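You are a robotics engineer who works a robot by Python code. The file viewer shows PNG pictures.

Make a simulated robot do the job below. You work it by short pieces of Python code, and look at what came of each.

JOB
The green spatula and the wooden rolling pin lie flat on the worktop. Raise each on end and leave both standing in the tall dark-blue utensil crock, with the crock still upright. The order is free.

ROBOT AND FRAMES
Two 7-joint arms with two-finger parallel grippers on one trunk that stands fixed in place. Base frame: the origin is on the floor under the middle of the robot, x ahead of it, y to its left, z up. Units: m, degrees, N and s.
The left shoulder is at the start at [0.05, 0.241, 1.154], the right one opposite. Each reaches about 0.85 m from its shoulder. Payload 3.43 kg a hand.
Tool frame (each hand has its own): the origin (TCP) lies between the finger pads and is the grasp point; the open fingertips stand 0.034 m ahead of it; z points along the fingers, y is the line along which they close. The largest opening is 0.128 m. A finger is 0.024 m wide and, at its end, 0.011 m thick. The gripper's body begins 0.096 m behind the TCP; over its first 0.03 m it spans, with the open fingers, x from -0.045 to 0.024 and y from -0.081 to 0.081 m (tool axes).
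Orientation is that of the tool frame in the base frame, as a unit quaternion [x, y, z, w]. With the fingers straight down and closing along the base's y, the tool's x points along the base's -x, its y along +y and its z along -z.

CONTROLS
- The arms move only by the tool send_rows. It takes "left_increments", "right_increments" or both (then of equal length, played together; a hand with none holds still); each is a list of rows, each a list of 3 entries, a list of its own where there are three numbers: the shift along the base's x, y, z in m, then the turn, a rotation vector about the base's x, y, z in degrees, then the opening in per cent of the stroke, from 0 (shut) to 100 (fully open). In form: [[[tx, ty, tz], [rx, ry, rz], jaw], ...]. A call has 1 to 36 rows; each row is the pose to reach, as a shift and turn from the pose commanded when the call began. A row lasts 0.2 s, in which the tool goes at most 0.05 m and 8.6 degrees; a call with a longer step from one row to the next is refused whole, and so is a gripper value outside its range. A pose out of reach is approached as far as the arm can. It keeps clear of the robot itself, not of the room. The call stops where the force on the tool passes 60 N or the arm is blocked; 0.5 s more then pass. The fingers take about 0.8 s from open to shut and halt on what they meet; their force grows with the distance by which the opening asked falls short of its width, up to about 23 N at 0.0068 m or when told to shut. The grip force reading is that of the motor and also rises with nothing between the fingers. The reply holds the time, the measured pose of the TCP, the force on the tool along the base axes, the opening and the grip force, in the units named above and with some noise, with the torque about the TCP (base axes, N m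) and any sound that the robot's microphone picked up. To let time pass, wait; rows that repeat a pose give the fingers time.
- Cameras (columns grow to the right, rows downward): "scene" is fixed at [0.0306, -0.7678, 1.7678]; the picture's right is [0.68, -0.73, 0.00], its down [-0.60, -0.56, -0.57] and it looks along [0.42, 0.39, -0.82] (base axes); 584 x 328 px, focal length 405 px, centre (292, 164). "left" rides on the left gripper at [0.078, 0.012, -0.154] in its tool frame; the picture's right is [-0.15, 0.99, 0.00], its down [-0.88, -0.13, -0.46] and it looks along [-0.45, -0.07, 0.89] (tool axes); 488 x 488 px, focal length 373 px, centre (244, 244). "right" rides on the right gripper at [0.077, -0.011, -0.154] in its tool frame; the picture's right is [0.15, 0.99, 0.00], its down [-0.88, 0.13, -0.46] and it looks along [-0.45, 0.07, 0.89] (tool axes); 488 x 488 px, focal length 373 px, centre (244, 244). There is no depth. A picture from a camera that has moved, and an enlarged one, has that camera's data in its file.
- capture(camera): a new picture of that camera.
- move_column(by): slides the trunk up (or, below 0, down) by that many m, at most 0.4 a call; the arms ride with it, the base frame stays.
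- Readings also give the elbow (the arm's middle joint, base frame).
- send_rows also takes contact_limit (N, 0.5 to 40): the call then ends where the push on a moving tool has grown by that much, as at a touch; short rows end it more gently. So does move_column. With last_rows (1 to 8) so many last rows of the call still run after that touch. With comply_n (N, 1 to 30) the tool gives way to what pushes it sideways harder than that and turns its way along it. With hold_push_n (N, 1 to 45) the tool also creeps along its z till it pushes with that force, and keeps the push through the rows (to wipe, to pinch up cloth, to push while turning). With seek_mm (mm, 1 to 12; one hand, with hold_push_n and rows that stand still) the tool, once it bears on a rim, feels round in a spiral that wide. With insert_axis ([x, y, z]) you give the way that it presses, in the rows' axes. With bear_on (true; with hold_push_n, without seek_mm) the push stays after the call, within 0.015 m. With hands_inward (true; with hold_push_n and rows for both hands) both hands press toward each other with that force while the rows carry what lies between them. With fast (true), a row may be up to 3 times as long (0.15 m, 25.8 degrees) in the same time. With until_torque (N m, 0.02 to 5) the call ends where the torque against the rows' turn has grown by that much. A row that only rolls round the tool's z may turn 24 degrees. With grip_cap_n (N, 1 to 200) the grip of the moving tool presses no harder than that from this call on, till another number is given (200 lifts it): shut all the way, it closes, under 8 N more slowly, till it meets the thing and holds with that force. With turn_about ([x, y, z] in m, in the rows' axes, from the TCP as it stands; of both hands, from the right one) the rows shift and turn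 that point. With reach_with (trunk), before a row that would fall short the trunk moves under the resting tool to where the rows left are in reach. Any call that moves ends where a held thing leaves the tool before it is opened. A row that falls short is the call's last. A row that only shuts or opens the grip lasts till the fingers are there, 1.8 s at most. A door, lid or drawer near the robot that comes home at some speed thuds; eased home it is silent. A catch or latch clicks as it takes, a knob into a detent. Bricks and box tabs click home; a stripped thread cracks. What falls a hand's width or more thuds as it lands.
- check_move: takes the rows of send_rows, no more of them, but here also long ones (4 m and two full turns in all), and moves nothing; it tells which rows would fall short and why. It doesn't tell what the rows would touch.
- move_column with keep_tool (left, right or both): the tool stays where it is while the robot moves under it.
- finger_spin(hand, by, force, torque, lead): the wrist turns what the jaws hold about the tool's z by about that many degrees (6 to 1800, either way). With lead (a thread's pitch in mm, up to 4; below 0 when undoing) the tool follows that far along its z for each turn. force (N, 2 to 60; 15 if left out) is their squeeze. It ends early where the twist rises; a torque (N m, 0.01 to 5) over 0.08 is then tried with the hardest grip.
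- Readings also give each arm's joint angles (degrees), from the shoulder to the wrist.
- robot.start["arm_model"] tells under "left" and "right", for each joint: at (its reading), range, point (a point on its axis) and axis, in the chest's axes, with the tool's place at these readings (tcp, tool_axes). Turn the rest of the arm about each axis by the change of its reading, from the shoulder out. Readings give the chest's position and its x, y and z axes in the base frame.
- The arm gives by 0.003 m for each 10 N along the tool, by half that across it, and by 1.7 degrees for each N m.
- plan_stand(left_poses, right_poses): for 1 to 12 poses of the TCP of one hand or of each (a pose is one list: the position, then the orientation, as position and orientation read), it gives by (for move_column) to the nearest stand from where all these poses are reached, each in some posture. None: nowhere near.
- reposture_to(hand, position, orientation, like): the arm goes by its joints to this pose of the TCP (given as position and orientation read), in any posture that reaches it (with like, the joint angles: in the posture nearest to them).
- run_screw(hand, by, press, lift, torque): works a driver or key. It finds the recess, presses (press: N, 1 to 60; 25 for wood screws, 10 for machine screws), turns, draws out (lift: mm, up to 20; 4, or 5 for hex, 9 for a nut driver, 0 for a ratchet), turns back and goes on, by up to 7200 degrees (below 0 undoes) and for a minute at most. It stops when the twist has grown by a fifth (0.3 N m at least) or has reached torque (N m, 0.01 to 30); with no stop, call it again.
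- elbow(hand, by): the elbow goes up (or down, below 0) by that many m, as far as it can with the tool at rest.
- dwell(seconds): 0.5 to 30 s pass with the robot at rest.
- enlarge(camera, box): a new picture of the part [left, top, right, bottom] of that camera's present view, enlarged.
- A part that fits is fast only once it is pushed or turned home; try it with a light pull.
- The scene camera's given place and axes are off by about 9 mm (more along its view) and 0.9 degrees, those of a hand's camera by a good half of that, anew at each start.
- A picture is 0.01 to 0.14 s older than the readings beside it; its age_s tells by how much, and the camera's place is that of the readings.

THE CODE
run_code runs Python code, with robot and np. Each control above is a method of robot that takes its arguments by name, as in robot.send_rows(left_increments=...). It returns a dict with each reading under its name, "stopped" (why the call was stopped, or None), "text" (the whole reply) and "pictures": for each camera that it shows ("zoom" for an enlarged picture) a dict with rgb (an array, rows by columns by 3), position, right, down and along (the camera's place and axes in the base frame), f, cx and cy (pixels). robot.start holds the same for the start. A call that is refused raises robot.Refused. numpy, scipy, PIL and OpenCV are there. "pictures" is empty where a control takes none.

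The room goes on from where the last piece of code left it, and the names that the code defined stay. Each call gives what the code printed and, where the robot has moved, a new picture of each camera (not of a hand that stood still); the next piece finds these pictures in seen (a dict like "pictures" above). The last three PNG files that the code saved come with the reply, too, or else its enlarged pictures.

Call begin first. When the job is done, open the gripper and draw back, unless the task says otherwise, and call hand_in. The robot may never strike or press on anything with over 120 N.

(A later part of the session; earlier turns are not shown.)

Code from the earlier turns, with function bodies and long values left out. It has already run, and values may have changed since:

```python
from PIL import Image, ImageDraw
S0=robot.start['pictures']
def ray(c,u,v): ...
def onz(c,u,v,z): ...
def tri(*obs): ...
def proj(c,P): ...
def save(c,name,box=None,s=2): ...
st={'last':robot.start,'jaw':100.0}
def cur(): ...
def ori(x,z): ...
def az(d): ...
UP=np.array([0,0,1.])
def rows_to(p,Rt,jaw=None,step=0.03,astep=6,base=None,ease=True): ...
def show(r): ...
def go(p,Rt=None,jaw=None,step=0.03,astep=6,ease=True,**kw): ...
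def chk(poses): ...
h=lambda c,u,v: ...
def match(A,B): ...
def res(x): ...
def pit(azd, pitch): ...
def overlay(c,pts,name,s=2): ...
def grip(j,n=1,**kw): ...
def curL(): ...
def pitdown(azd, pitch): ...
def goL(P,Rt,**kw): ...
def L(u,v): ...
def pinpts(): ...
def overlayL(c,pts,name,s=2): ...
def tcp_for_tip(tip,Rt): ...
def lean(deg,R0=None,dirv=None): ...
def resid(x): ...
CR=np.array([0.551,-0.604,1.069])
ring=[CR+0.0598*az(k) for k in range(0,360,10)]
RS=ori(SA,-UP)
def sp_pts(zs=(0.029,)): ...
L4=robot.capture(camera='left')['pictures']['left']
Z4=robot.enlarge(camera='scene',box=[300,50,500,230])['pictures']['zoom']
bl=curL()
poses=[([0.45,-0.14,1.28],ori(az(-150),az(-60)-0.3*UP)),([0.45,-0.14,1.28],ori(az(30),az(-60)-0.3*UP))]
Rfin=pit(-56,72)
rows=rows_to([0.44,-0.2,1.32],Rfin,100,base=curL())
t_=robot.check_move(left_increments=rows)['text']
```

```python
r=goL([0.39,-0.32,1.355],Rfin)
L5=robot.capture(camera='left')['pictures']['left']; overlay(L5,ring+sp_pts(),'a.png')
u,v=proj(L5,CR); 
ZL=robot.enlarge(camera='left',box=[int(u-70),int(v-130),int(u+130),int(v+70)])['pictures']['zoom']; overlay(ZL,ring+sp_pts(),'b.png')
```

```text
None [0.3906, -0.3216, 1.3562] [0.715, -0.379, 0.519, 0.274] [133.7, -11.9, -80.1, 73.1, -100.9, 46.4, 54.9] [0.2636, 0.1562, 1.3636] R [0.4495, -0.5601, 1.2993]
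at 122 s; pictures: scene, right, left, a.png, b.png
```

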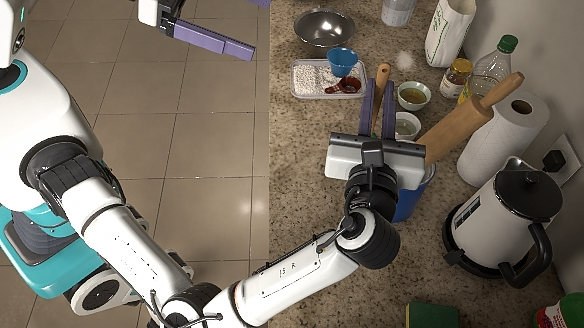

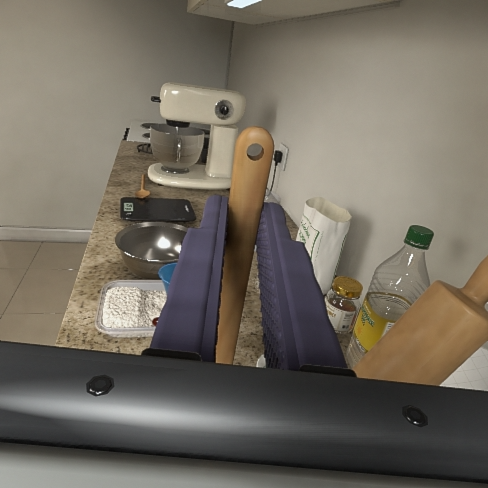

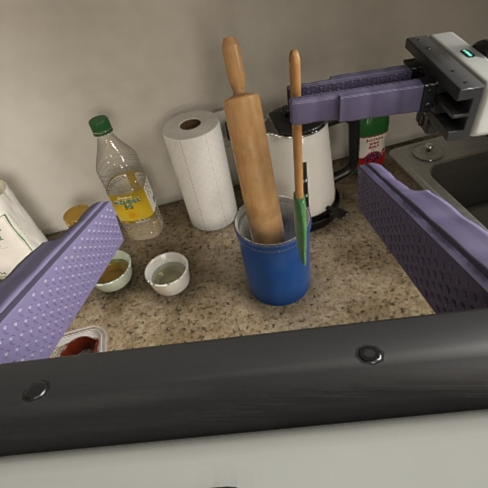

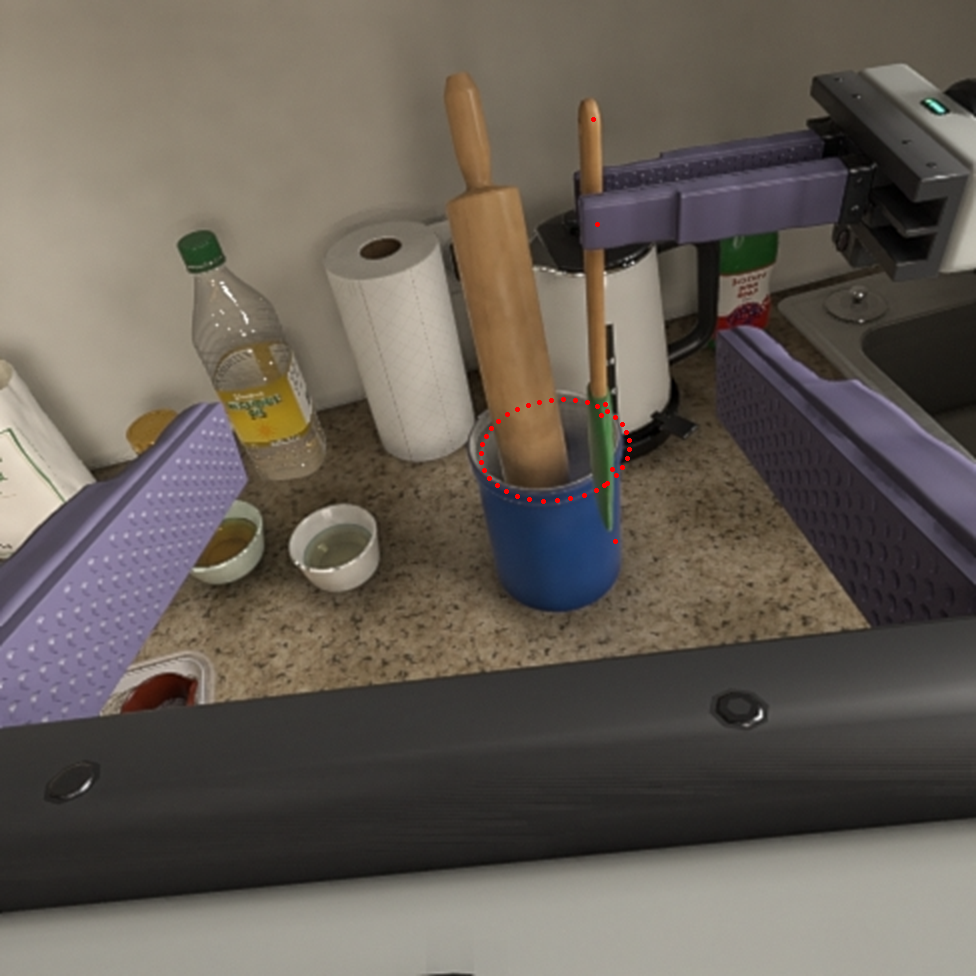

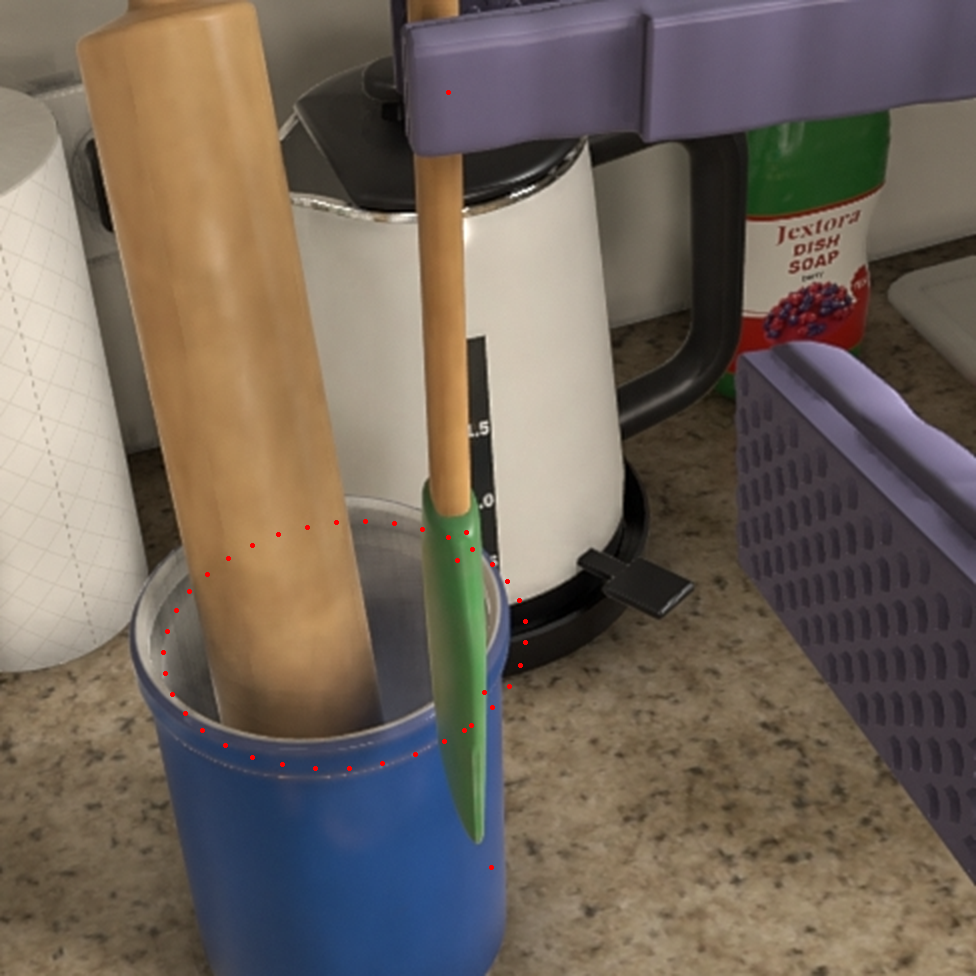

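```python
p,Rm=st['cmd']
r=go([0.44,-0.55,1.30],pit(-15,90),step=0.02,astep=5)
u,v=proj(L5,cur()[0]+np.array([0.02,0,-0.08]))
ZL2=robot.enlarge(camera='left',box=[int(u-120),int(v-120),int(u+120),int(v+120)])['pictures']['zoom']; overlay(ZL2,sp_pts(),'a.png')
Z5=robot.enlarge(camera='scene',box=[260,60,460,230])['pictures']['zoom']; overlay(Z5,ring+sp_pts(),'b.png')
Pz,Rz=cur()
```

```text
t 125.1 stop None p [0.4404, -0.551, 1.2996] q [0.7, -0.09, 0.702, 0.092] F [-0.8, 0.9, -1.7] T [-0.01, 0.05, 0.0] w 0.017 gf 22.9 J [-21.5, 69.8, 70.0, 122.2, -124.2, 57.7, 26.2] elb [0.0234, -0.5378, 1.069]
["right joints allow a turn about the tool's z of: [200.0, -210.0]"]
at 125 s; pictures: scene, right, a.png, b.png
```

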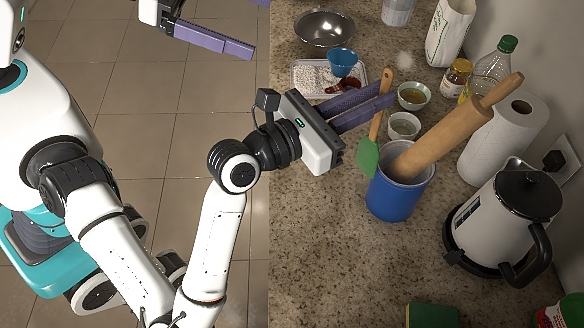

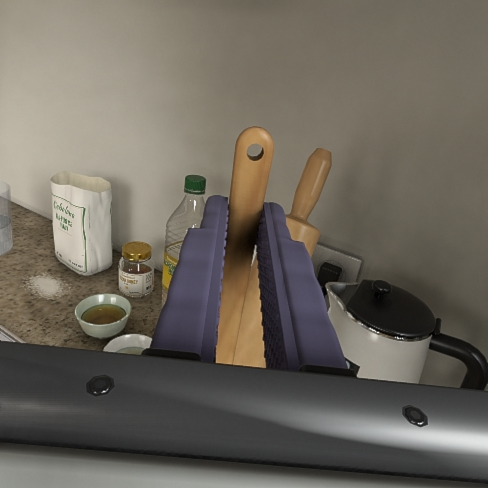

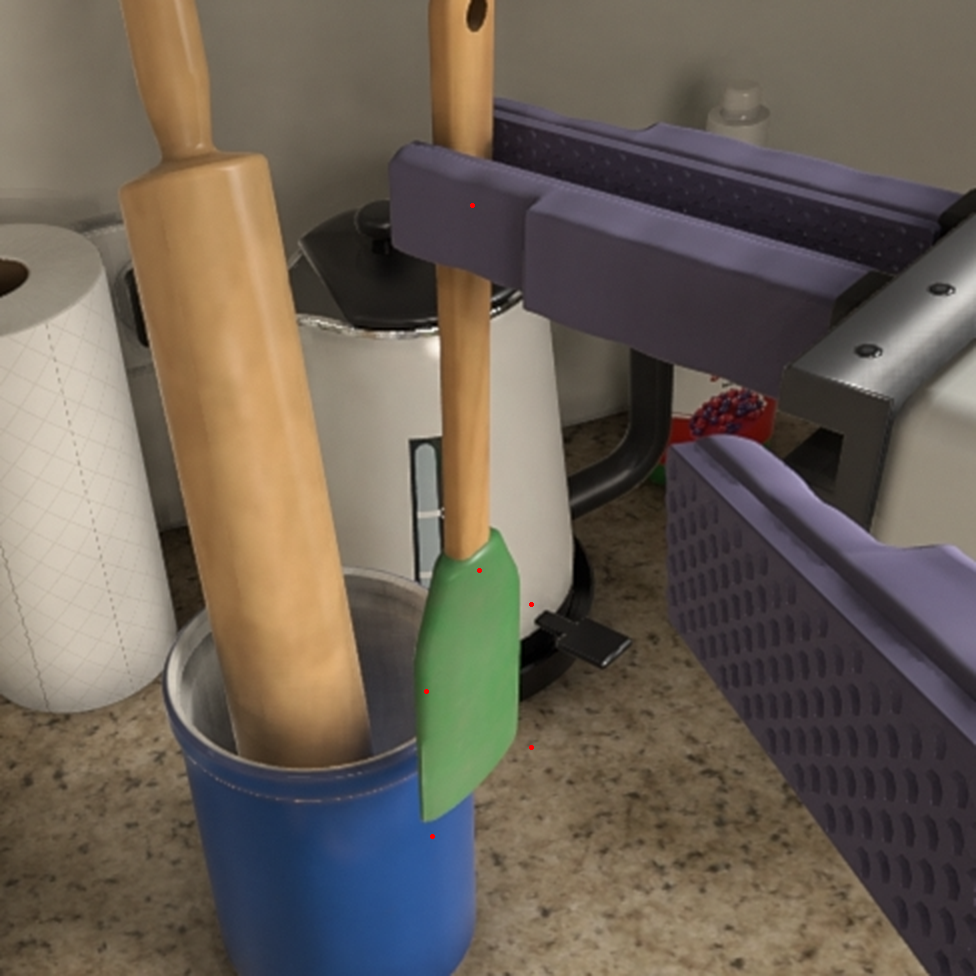

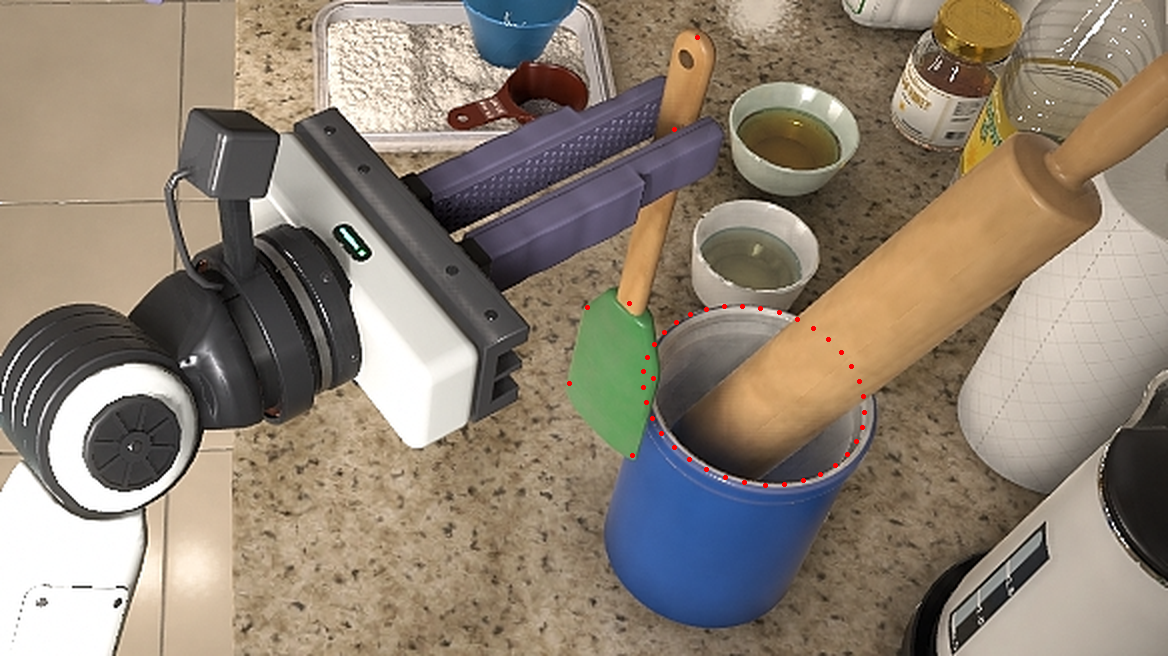

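```python
CR=np.array([0.5535,-0.6045,1.069]); ring=[CR+0.0598*az(k) for k in range(0,360,10)]
RW=pit(33,90); HS=az(33)
def tcp_sp(tip,Rt): return np.array(tip)-Rt.apply([-0.215,0,0.029])
r=go([0.45,-0.58,1.305],RW,step=0.02,astep=5)
B=CR-0.039*HS
r=go(tcp_sp([B[0],B[1],1.088],RW),RW,step=0.012)
r=go(tcp_sp([B[0],B[1],1.076],RW),RW,step=0.004)
u,v=proj(L5,CR)
def zl(name):
    Z=robot.enlarge(camera='left',box=[int(u-65),int(v-75),int(u+65),int(v+55)])['pictures']['zoom']; overlay(Z,sp_pts(),name); return Z
Z6=zl('a.png')
Z7=robot.enlarge(camera='scene',box=[340,110,470,230])['pictures']['zoom']; overlay(Z7,ring+sp_pts(),'b.png')
```

```text
t 127.7 stop None p [0.4491, -0.5805, 1.3049] q [0.676, 0.202, 0.679, -0.202] F [0.8, -0.6, -1.2] T [0.01, -0.02, 0.0] w 0.017 gf 23.2 J [-9.2, 84.1, 52.2, 66.6, -39.3, 72.6, -52.5] elb [0.0573, -0.5507, 1.1392]
["right joints allow a turn about the tool's z of: [220.0, -120.0]"]
t 130.0 stop None p [0.4967, -0.6414, 1.3034] q [0.676, 0.202, 0.679, -0.202] F [0.1, -0.1, 0.1] T [0.02, 0.0, 0.02] w 0.017 gf 22.8 J [-39.2, 108.2, 43.0, 26.6, 3.0, 84.0, -76.4] elb [0.1323, -0.5309, 1.2312]
["right joints allow a turn about the tool's z of: [250.0, -100.0]"]
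t 131.1 stop None p [0.4978, -0.6413, 1.2912] q [0.677, 0.201, 0.679, -0.201] F [0.3, 0.4, 0.0] T [0.0, 0.01, 0.0] w 0.017 gf 22.3 J [-38.4, 106.3, 42.5, 29.5, 2.3, 82.6, -77.4] elb [0.1241, -0.5334, 1.2227]
["right joints allow a turn about the tool's z of: [250.0, -90.0]"]
at 131 s; pictures: scene, right, a.png, b.png
```

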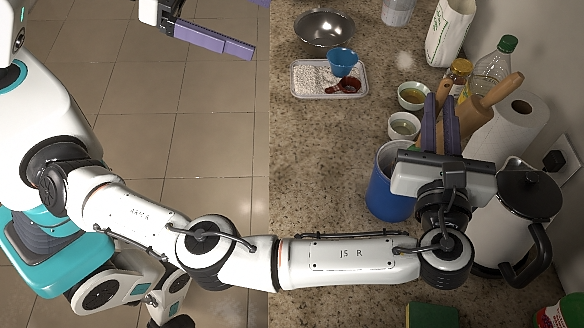

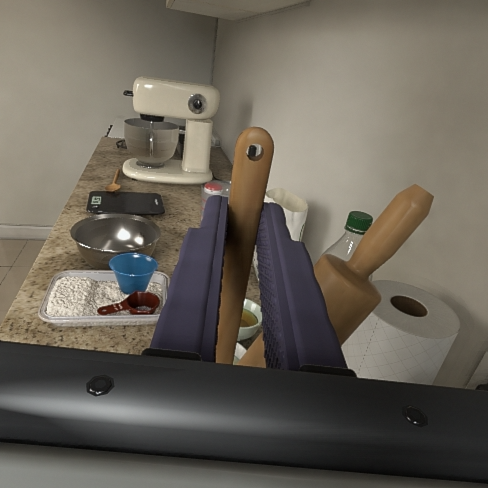

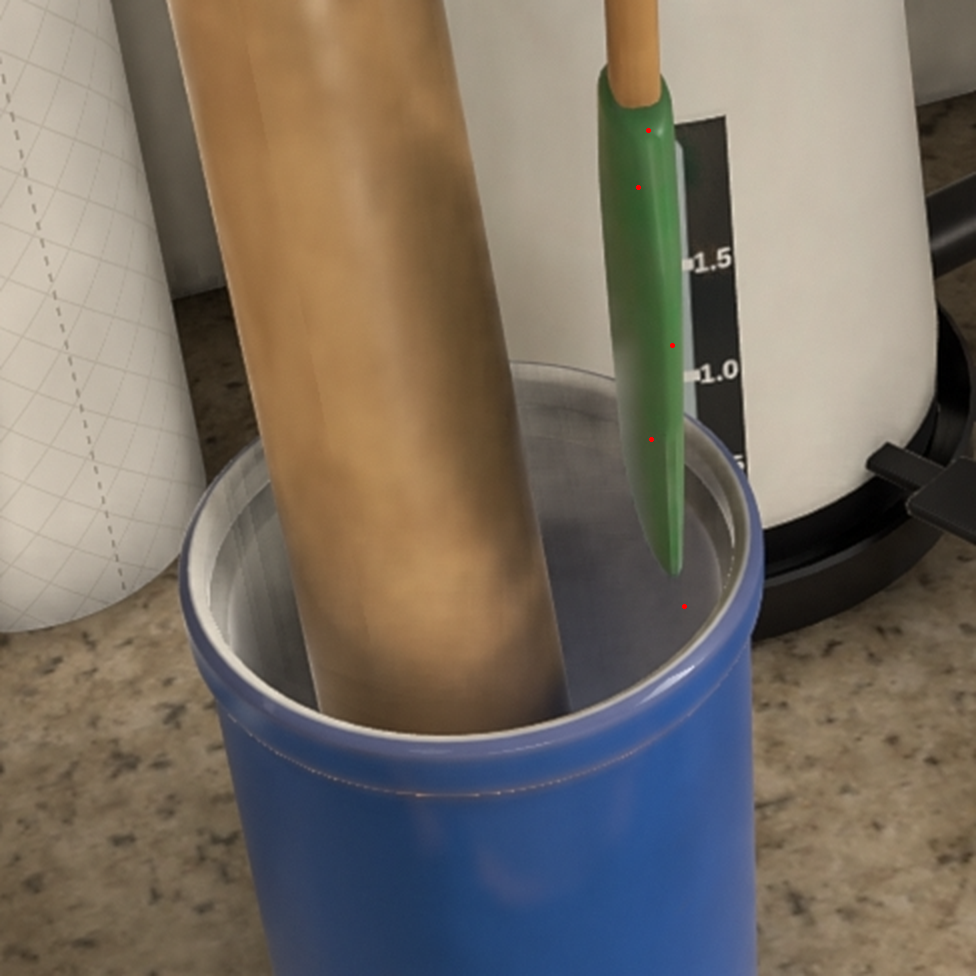

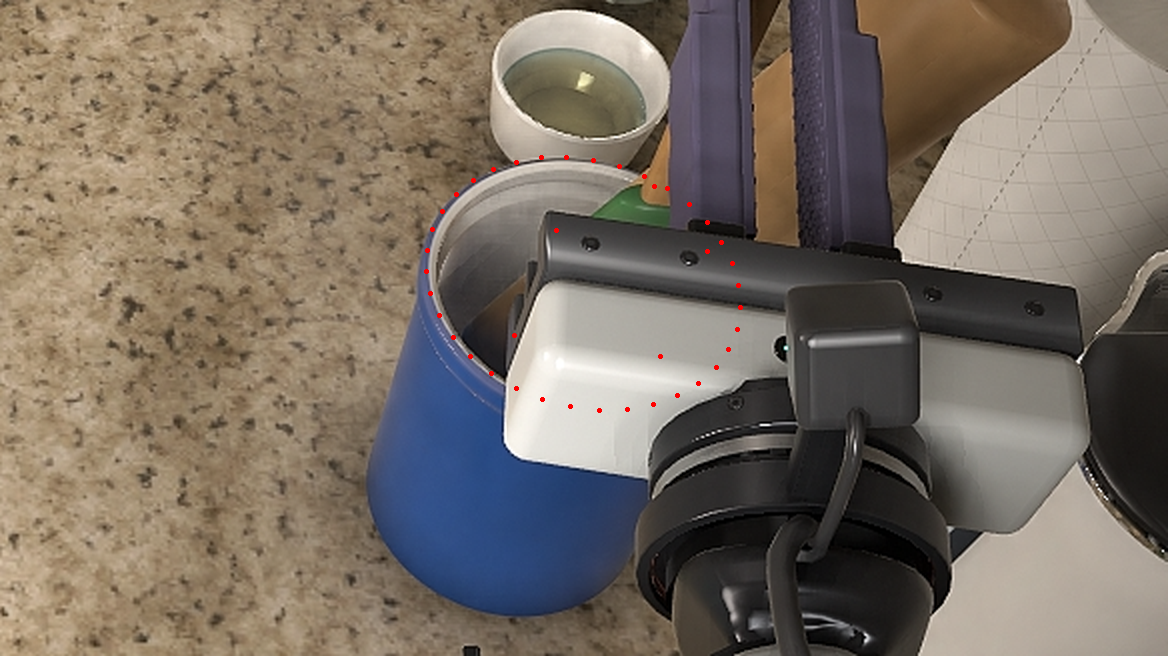

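```python
r=go(tcp_sp([B[0],B[1],1.02],RW),RW,step=0.004,ease=False,contact_limit=2)
Z6=zl('a.png')
if not r['stopped']:
    r=go(tcp_sp([B[0],B[1],0.965],RW),RW,step=0.003,ease=False,contact_limit=2)
    Z7=zl('b.png')
```

```text
t 134.5 stop None p [0.4972, -0.642, 1.2347] q [0.677, 0.2, 0.679, -0.2] F [-0.5, 0.5, -1.3] T [0.04, 0.0, -0.01] w 0.017 gf 23.2 J [-39.4, 100.0, 41.2, 37.8, 2.5, 78.6, -83.0] elb [0.1062, -0.5455, 1.1955]
["right joints allow a turn about the tool's z of: [260.0, -90.0]"]
t 138.7 stop None p [0.4972, -0.6409, 1.1788] q [0.677, 0.2, 0.679, -0.201] F [-0.3, -0.8, -0.6] T [0.0, 0.0, 0.0] w 0.017 gf 22.6 J [-46.3, 97.4, 39.3, 40.7, 9.1, 77.3, -90.8] elb [0.0972, -0.5447, 1.1774]
["right joints allow a turn about the tool's z of: [270.0, -80.0]"]
at 139 s; pictures: scene, right, a.png, b.png
```

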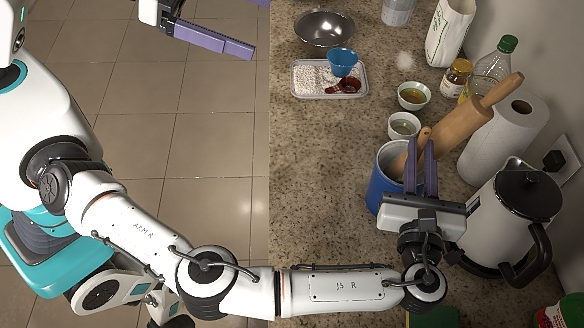

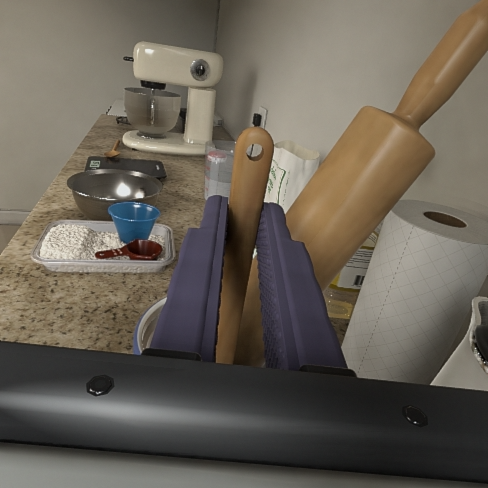

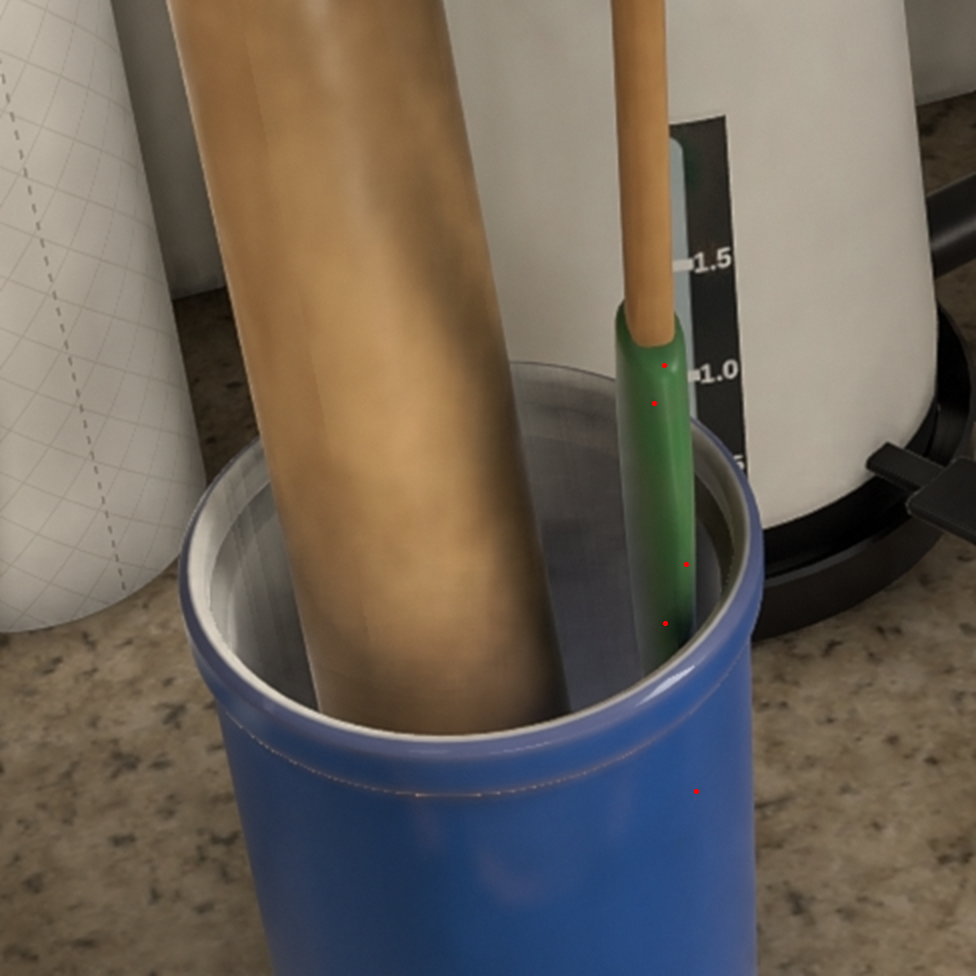

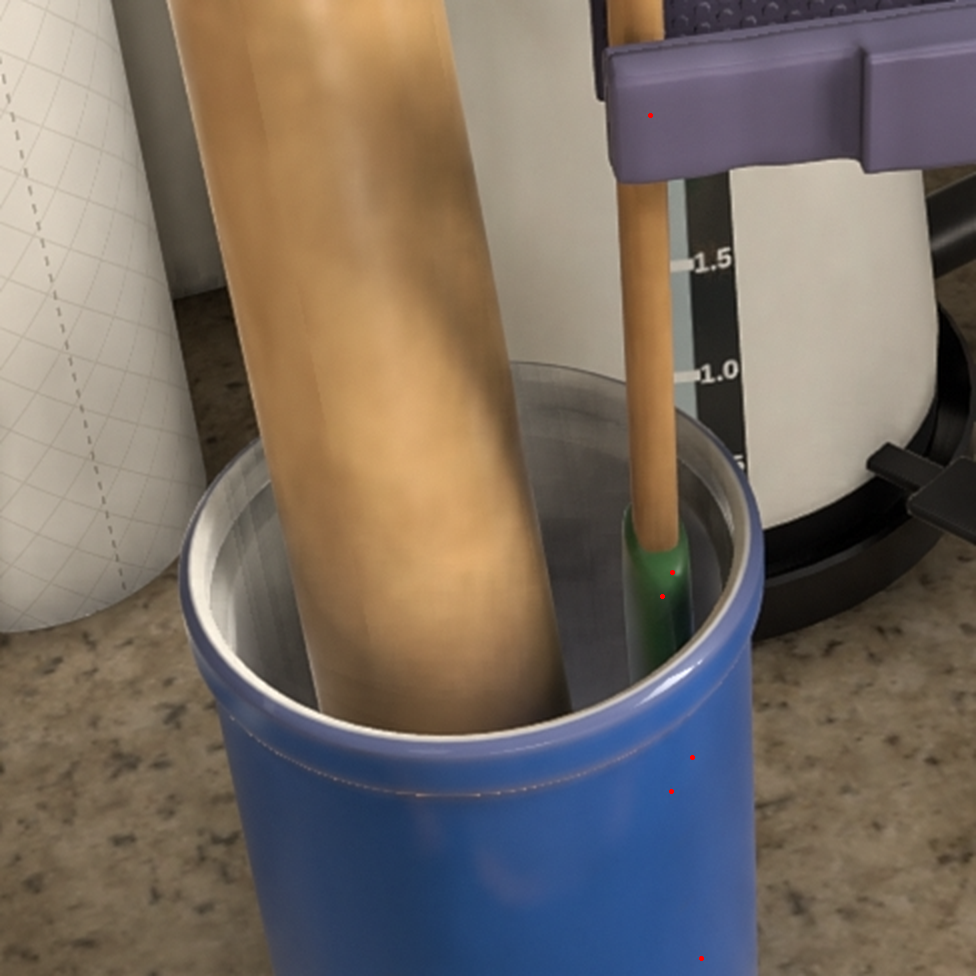

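```python
r=go(tcp_sp([B[0],B[1],0.925],RW),RW,step=0.003,ease=False,contact_limit=2)
if not r['stopped']:
    r=go(tcp_sp([B[0],B[1],0.905],RW),RW,step=0.001,ease=False,contact_limit=2)
r=robot.dwell(seconds=0.8); st['last']=r; show(r)
print(sp_pts()[-2:])
Z7=zl('b.png')
```

```text
t 141.8 stop None p [0.4962, -0.6417, 1.1391] q [0.676, 0.2, 0.68, -0.201] F [0.6, 0.7, -0.6] T [0.04, -0.04, 0.01] w 0.017 gf 23.4 J [-53.7, 97.2, 37.4, 40.9, 17.2, 78.0, -97.7] elb [0.0999, -0.5461, 1.1746]
["right joints allow a turn about the tool's z of: [280.0, -70.0]"]
!! not at target
t 142.9 stop stopped in row 3 (right hand): the force on the tool changed by as much as was asked; the commanded pose now lies on the row's line, as far along as the tool got p [0.4962, -0.6413, 1.1391] q [0.676, 0.201, 0.68, -0.201] F [0.6, -0.8, 0.6] T [-0.03, -0.02, 0.0] w 0.017 gf 22.4 J [-53.4, 97.0, 37.4, 41.2, 16.8, 77.8, -97.7] elb [0.0999, -0.5461, 1.1746]
["right joints allow a turn about the tool's z of: [280.0, -70.0]", "stopped in row 3 (right hand): the force on the tool changed by as much as was asked; the commanded pose now lies on the row's line, as far along as the tool got"]
t 143.7 stop None p [0.4963, -0.6413, 1.1391] q [0.677, 0.201, 0.679, -0.201] F [-0.3, -0.2, 0.8] T [-0.07, -0.04, -0.02] w 0.017 gf 22.8 J [-53.4, 97.1, 37.4, 41.2, 16.8, 77.8, -97.6] elb [0.0999, -0.5461, 1.1746]
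[array([ 0.5359, -0.648 ,  0.9252]), array([ 0.5065, -0.6027,  0.9252])]
at 144 s; pictures: scene, right, b.png
```

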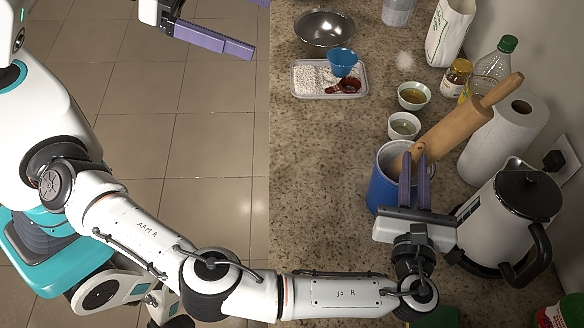

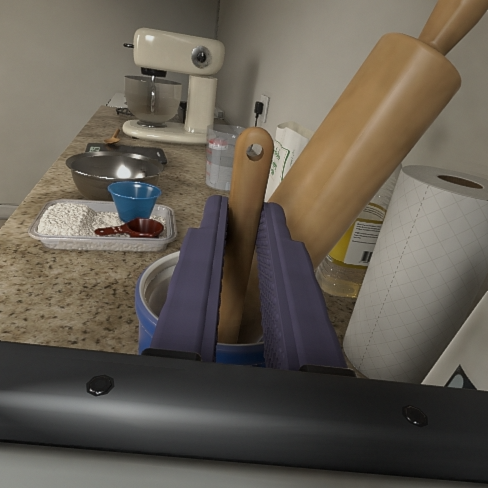

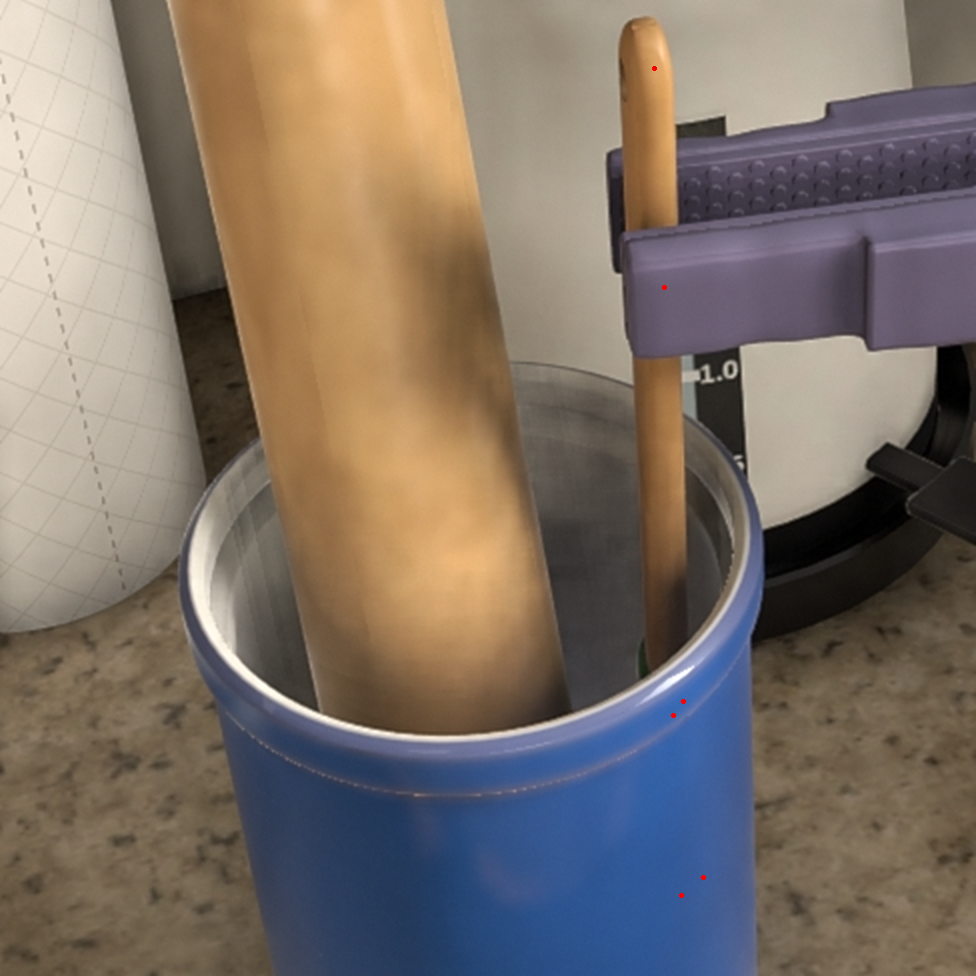

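```python
r=go(tcp_sp([B[0],B[1],0.930],RW),RW,step=0.003,ease=False)
RW2=pit(33,95.5); B2=CR-0.031*HS
r=go(tcp_sp([B2[0],B2[1],0.930],RW2),RW2,step=0.002,astep=0.8,contact_limit=2)
r=go(tcp_sp([B2[0],B2[1],0.908],RW2),RW2,step=0.001,ease=False,contact_limit=2)
r=robot.dwell(seconds=0.8); st['last']=r; show(r)
print(sp_pts()[-2:])
Z7=zl('b.png')
```

```text
t 144.3 stop None p [0.4971, -0.6418, 1.1448] q [0.678, 0.2, 0.678, -0.2] F [0.0, 0.3, -0.4] T [0.0, 0.03, -0.01] w 0.017 gf 22.7 J [-51.9, 97.1, 37.5, 41.3, 15.3, 77.5, -96.4] elb [0.0985, -0.5482, 1.1698]
["right joints allow a turn about the tool's z of: [280.0, -70.0]"]
t 146.5 stop None p [0.4841, -0.6474, 1.1411] q [0.647, 0.19, 0.709, -0.209] F [-0.8, 0.4, -0.8] T [-0.02, 0.01, 0.02] w 0.017 gf 23.4 J [-52.3, 96.9, 30.5, 40.6, 26.9, 80.8, -101.7] elb [0.0999, -0.5492, 1.1715]
["right joints allow a turn about the tool's z of: [280.0, -70.0]"]
!! not at target
t 148.8 stop stopped in row 9 (right hand): the force on the tool changed by as much as was asked; the commanded pose now lies on the row's line, as far along as the tool got p [0.4862, -0.6483, 1.1351] q [0.647, 0.191, 0.708, -0.21] F [-0.9, 0.1, 1.0] T [0.01, 0.0, -0.02] w 0.017 gf 22.5 J [-52.6, 98.5, 25.2, 39.7, 32.4, 82.2, -103.9] elb [0.1006, -0.5415, 1.1697]
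["right joints allow a turn about the tool's z of: [280.0, -70.0]", "stopped in row 9 (right hand): the force on the tool changed by as much as was asked; the commanded pose now lies on the row's line, as far along as the tool got"]
t 149.6 stop None p [0.4862, -0.6483, 1.135] q [0.647, 0.191, 0.708, -0.21] F [-0.7, -0.3, 0.5] T [-0.01, 0.0, 0.01] w 0.017 gf 22.9 J [-52.6, 98.5, 25.3, 39.7, 32.4, 82.2, -103.9] elb [0.1006, -0.5415, 1.1697]
[array([ 0.5412, -0.6445,  0.9245]), array([ 0.5118, -0.5992,  0.9245])]
at 150 s; pictures: scene, right, b.png
```

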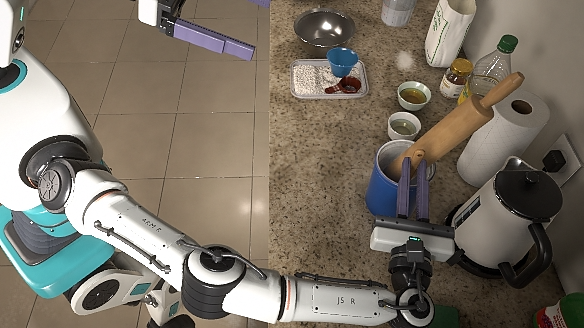

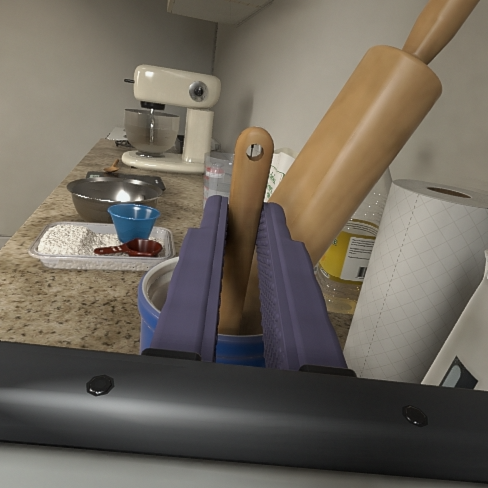

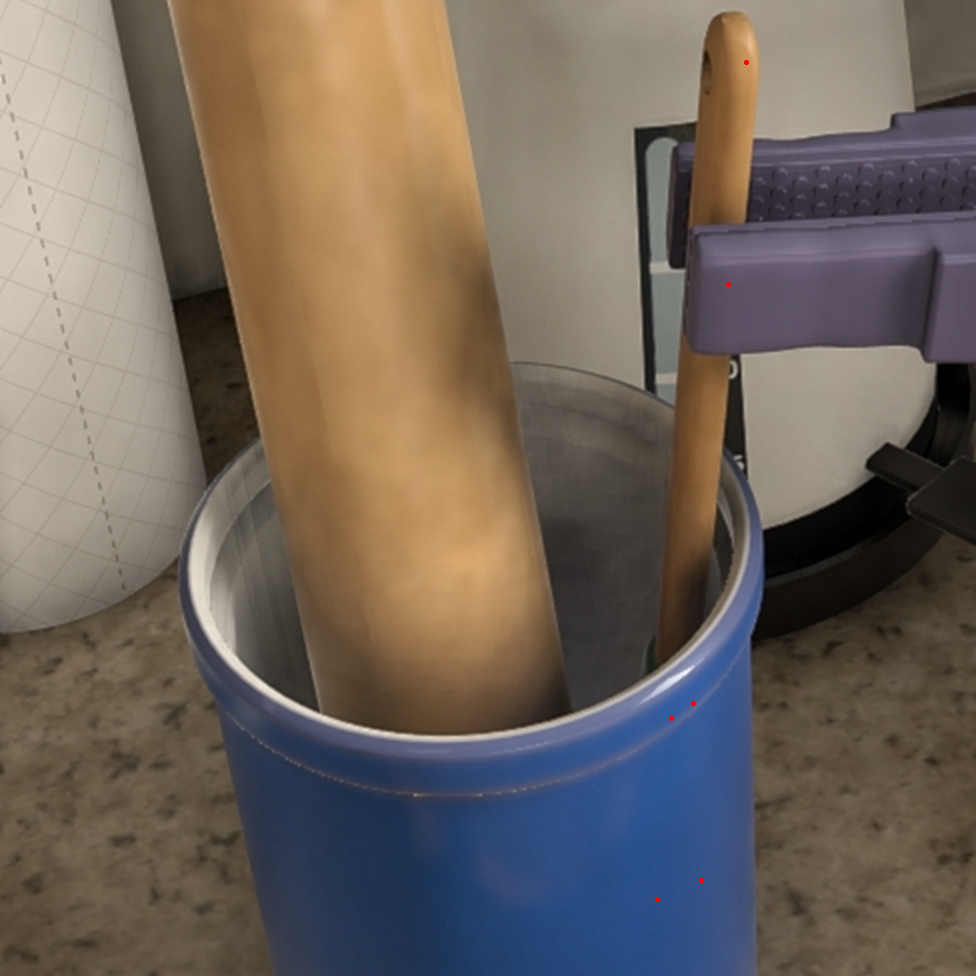

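```python
r=robot.send_rows(right_increments=[[[0,0,0],[0,0,0],j] for j in (10,13,16,16,19,19,22,22,26,26,30,30,35,35,40,40)]); st['last']=r; st['jaw']=40; show(r)
r=robot.dwell(seconds=1); st['last']=r
Z7=zl('a.png')
p,Rm=st['cmd']
chk([(p-0.045*az(15),pit(28,94)),(p-0.10*az(0)+0.03*UP,pit(10,85))])
```

```text
t 152.9 stop None p [0.4866, -0.648, 1.1351] q [0.647, 0.191, 0.708, -0.21] F [-0.1, 0.9, -0.6] T [-0.01, 0.01, -0.03] w 0.051 gf 0.1 J [-52.4, 98.5, 25.2, 39.8, 32.1, 82.0, -103.8] elb [0.1006, -0.5415, 1.1697]
["right joints allow a turn about the tool's z of: [280.0, -70.0]"]
every row is in reach
at 154 s; pictures: scene, right, a.png
```

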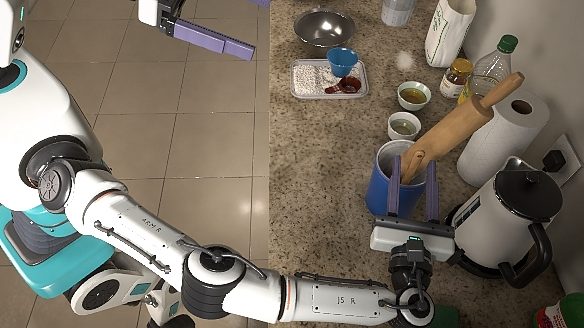

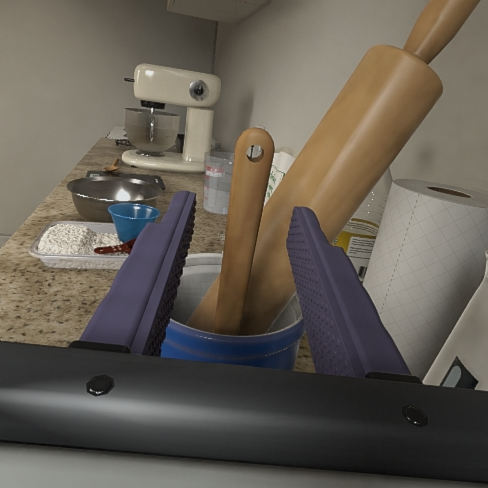

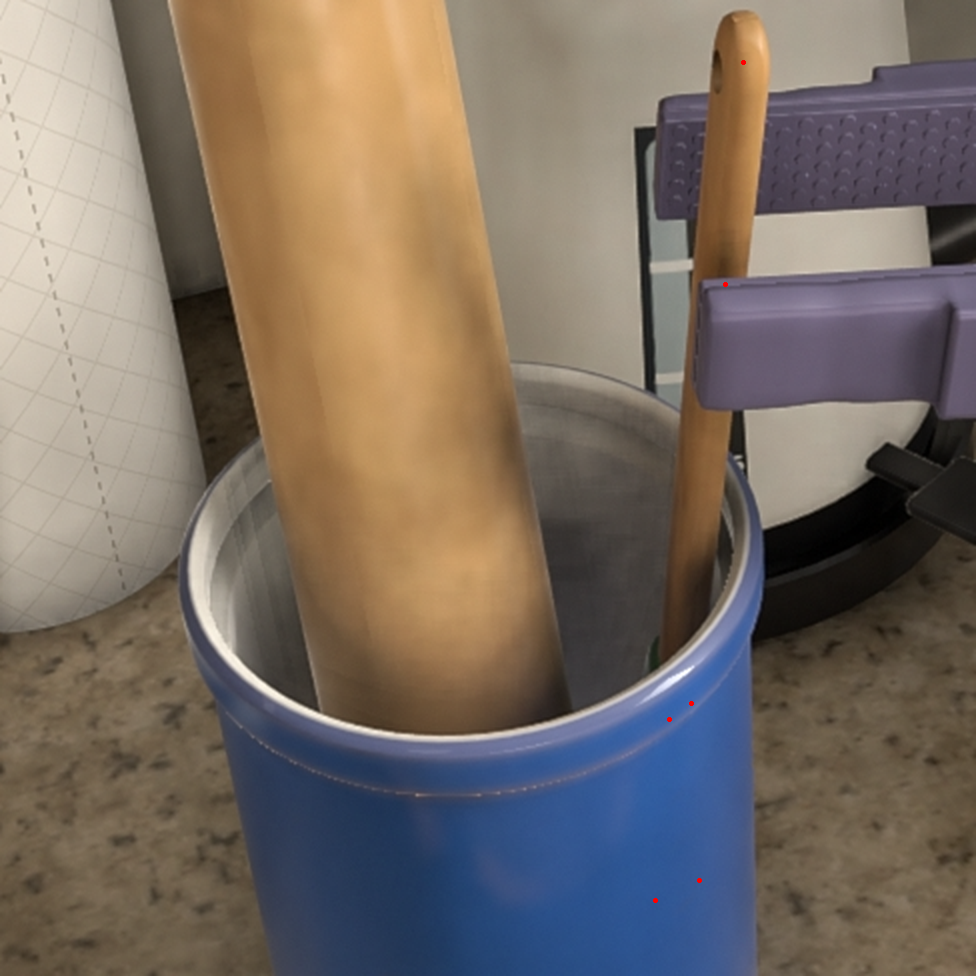

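```python
p,Rm=st['cmd']
r=go(p-0.045*az(22),pit(28,94),step=0.008)
r=go(p-0.11*az(0)+0.04*UP,pit(10,85),step=0.015,astep=4)
r=go([0.38,-0.56,1.25],pit(-5,50),jaw=100,step=0.02,astep=4)
r=goL([0.42,-0.22,1.32],Rfin)
r=robot.dwell(seconds=6); st['last']=r; show(r)
Vf=robot.capture(camera='right')['pictures']['right']; save(Vf,'a.png')
Lf=robot.capture(camera='left')['pictures']['left']
u,v=proj(Lf,CR)
Zl=robot.enlarge(camera='left',box=[int(u-125),max(0,int(v-165)),int(u+125),max(0,int(v-165))+250])['pictures']['zoom']; save(Zl,'b.png')
Sf=robot.capture(camera='scene')['pictures']['scene']
Image.fromarray(np.hstack([np.asarray(S0['scene']['rgb'])[:,260:],np.asarray(Sf['rgb'])[:,260:]]).astype(np.uint8)).resize((1296,656),Image.LANCZOS).save('c.png')
```

```text
t 156.0 stop None p [0.4432, -0.6643, 1.1371] q [0.659, 0.167, 0.711, -0.178] F [-1.3, -0.4, 0.1] T [0.02, -0.02, 0.0] w 0.051 gf 0.2 J [-34.0, 80.2, 43.1, 51.0, -7.8, 73.5, -89.8] elb [0.0374, -0.5494, 1.116]
["right joints allow a turn about the tool's z of: [260.0, -90.0]"]
t 157.8 stop None p [0.3754, -0.6488, 1.1769] q [0.735, 0.067, 0.672, -0.059] F [-1.0, -0.3, -0.3] T [0.01, -0.01, 0.02] w 0.051 gf 0.0 J [-49.2, 58.6, 84.6, 89.5, -52.2, 56.5, -50.4] elb [-0.0619, -0.5164, 1.0588]
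["right joints allow a turn about the tool's z of: [230.0, -130.0]"]
t 160.6 stop None p [0.3796, -0.5607, 1.2507] q [0.905, -0.041, 0.424, 0.018] F [-0.5, 0.3, 0.1] T [-0.02, 0.0, 0.02] w 0.1281 gf 0.1 J [-48.0, 83.8, 105.3, 100.9, -91.6, 97.1, 7.8] elb [0.0383, -0.5508, 1.1497]
["right joints allow a turn about the tool's z of: [160.0, -180.0]"]
None [0.42, -0.2197, 1.3176] [0.715, -0.38, 0.519, 0.275] [127.9, 7.8, -83.5, 96.5, -107.3, 43.8, 60.3] [0.2931, 0.2649, 1.3456] R [0.3797, -0.5604, 1.2507]
t 168.0 stop None p [0.3797, -0.5604, 1.2508] q [0.904, -0.039, 0.424, 0.018] F [1.0, 0.2, 0.7] T [-0.05, -0.05, 0.02] w 0.1281 gf 0.0 J [-48.1, 83.6, 105.2, 101.1, -91.5, 97.0, 7.7] elb [0.0361, -0.5504, 1.1478]
at 168 s; pictures: scene, right, left, a.png, b.png, c.png
```

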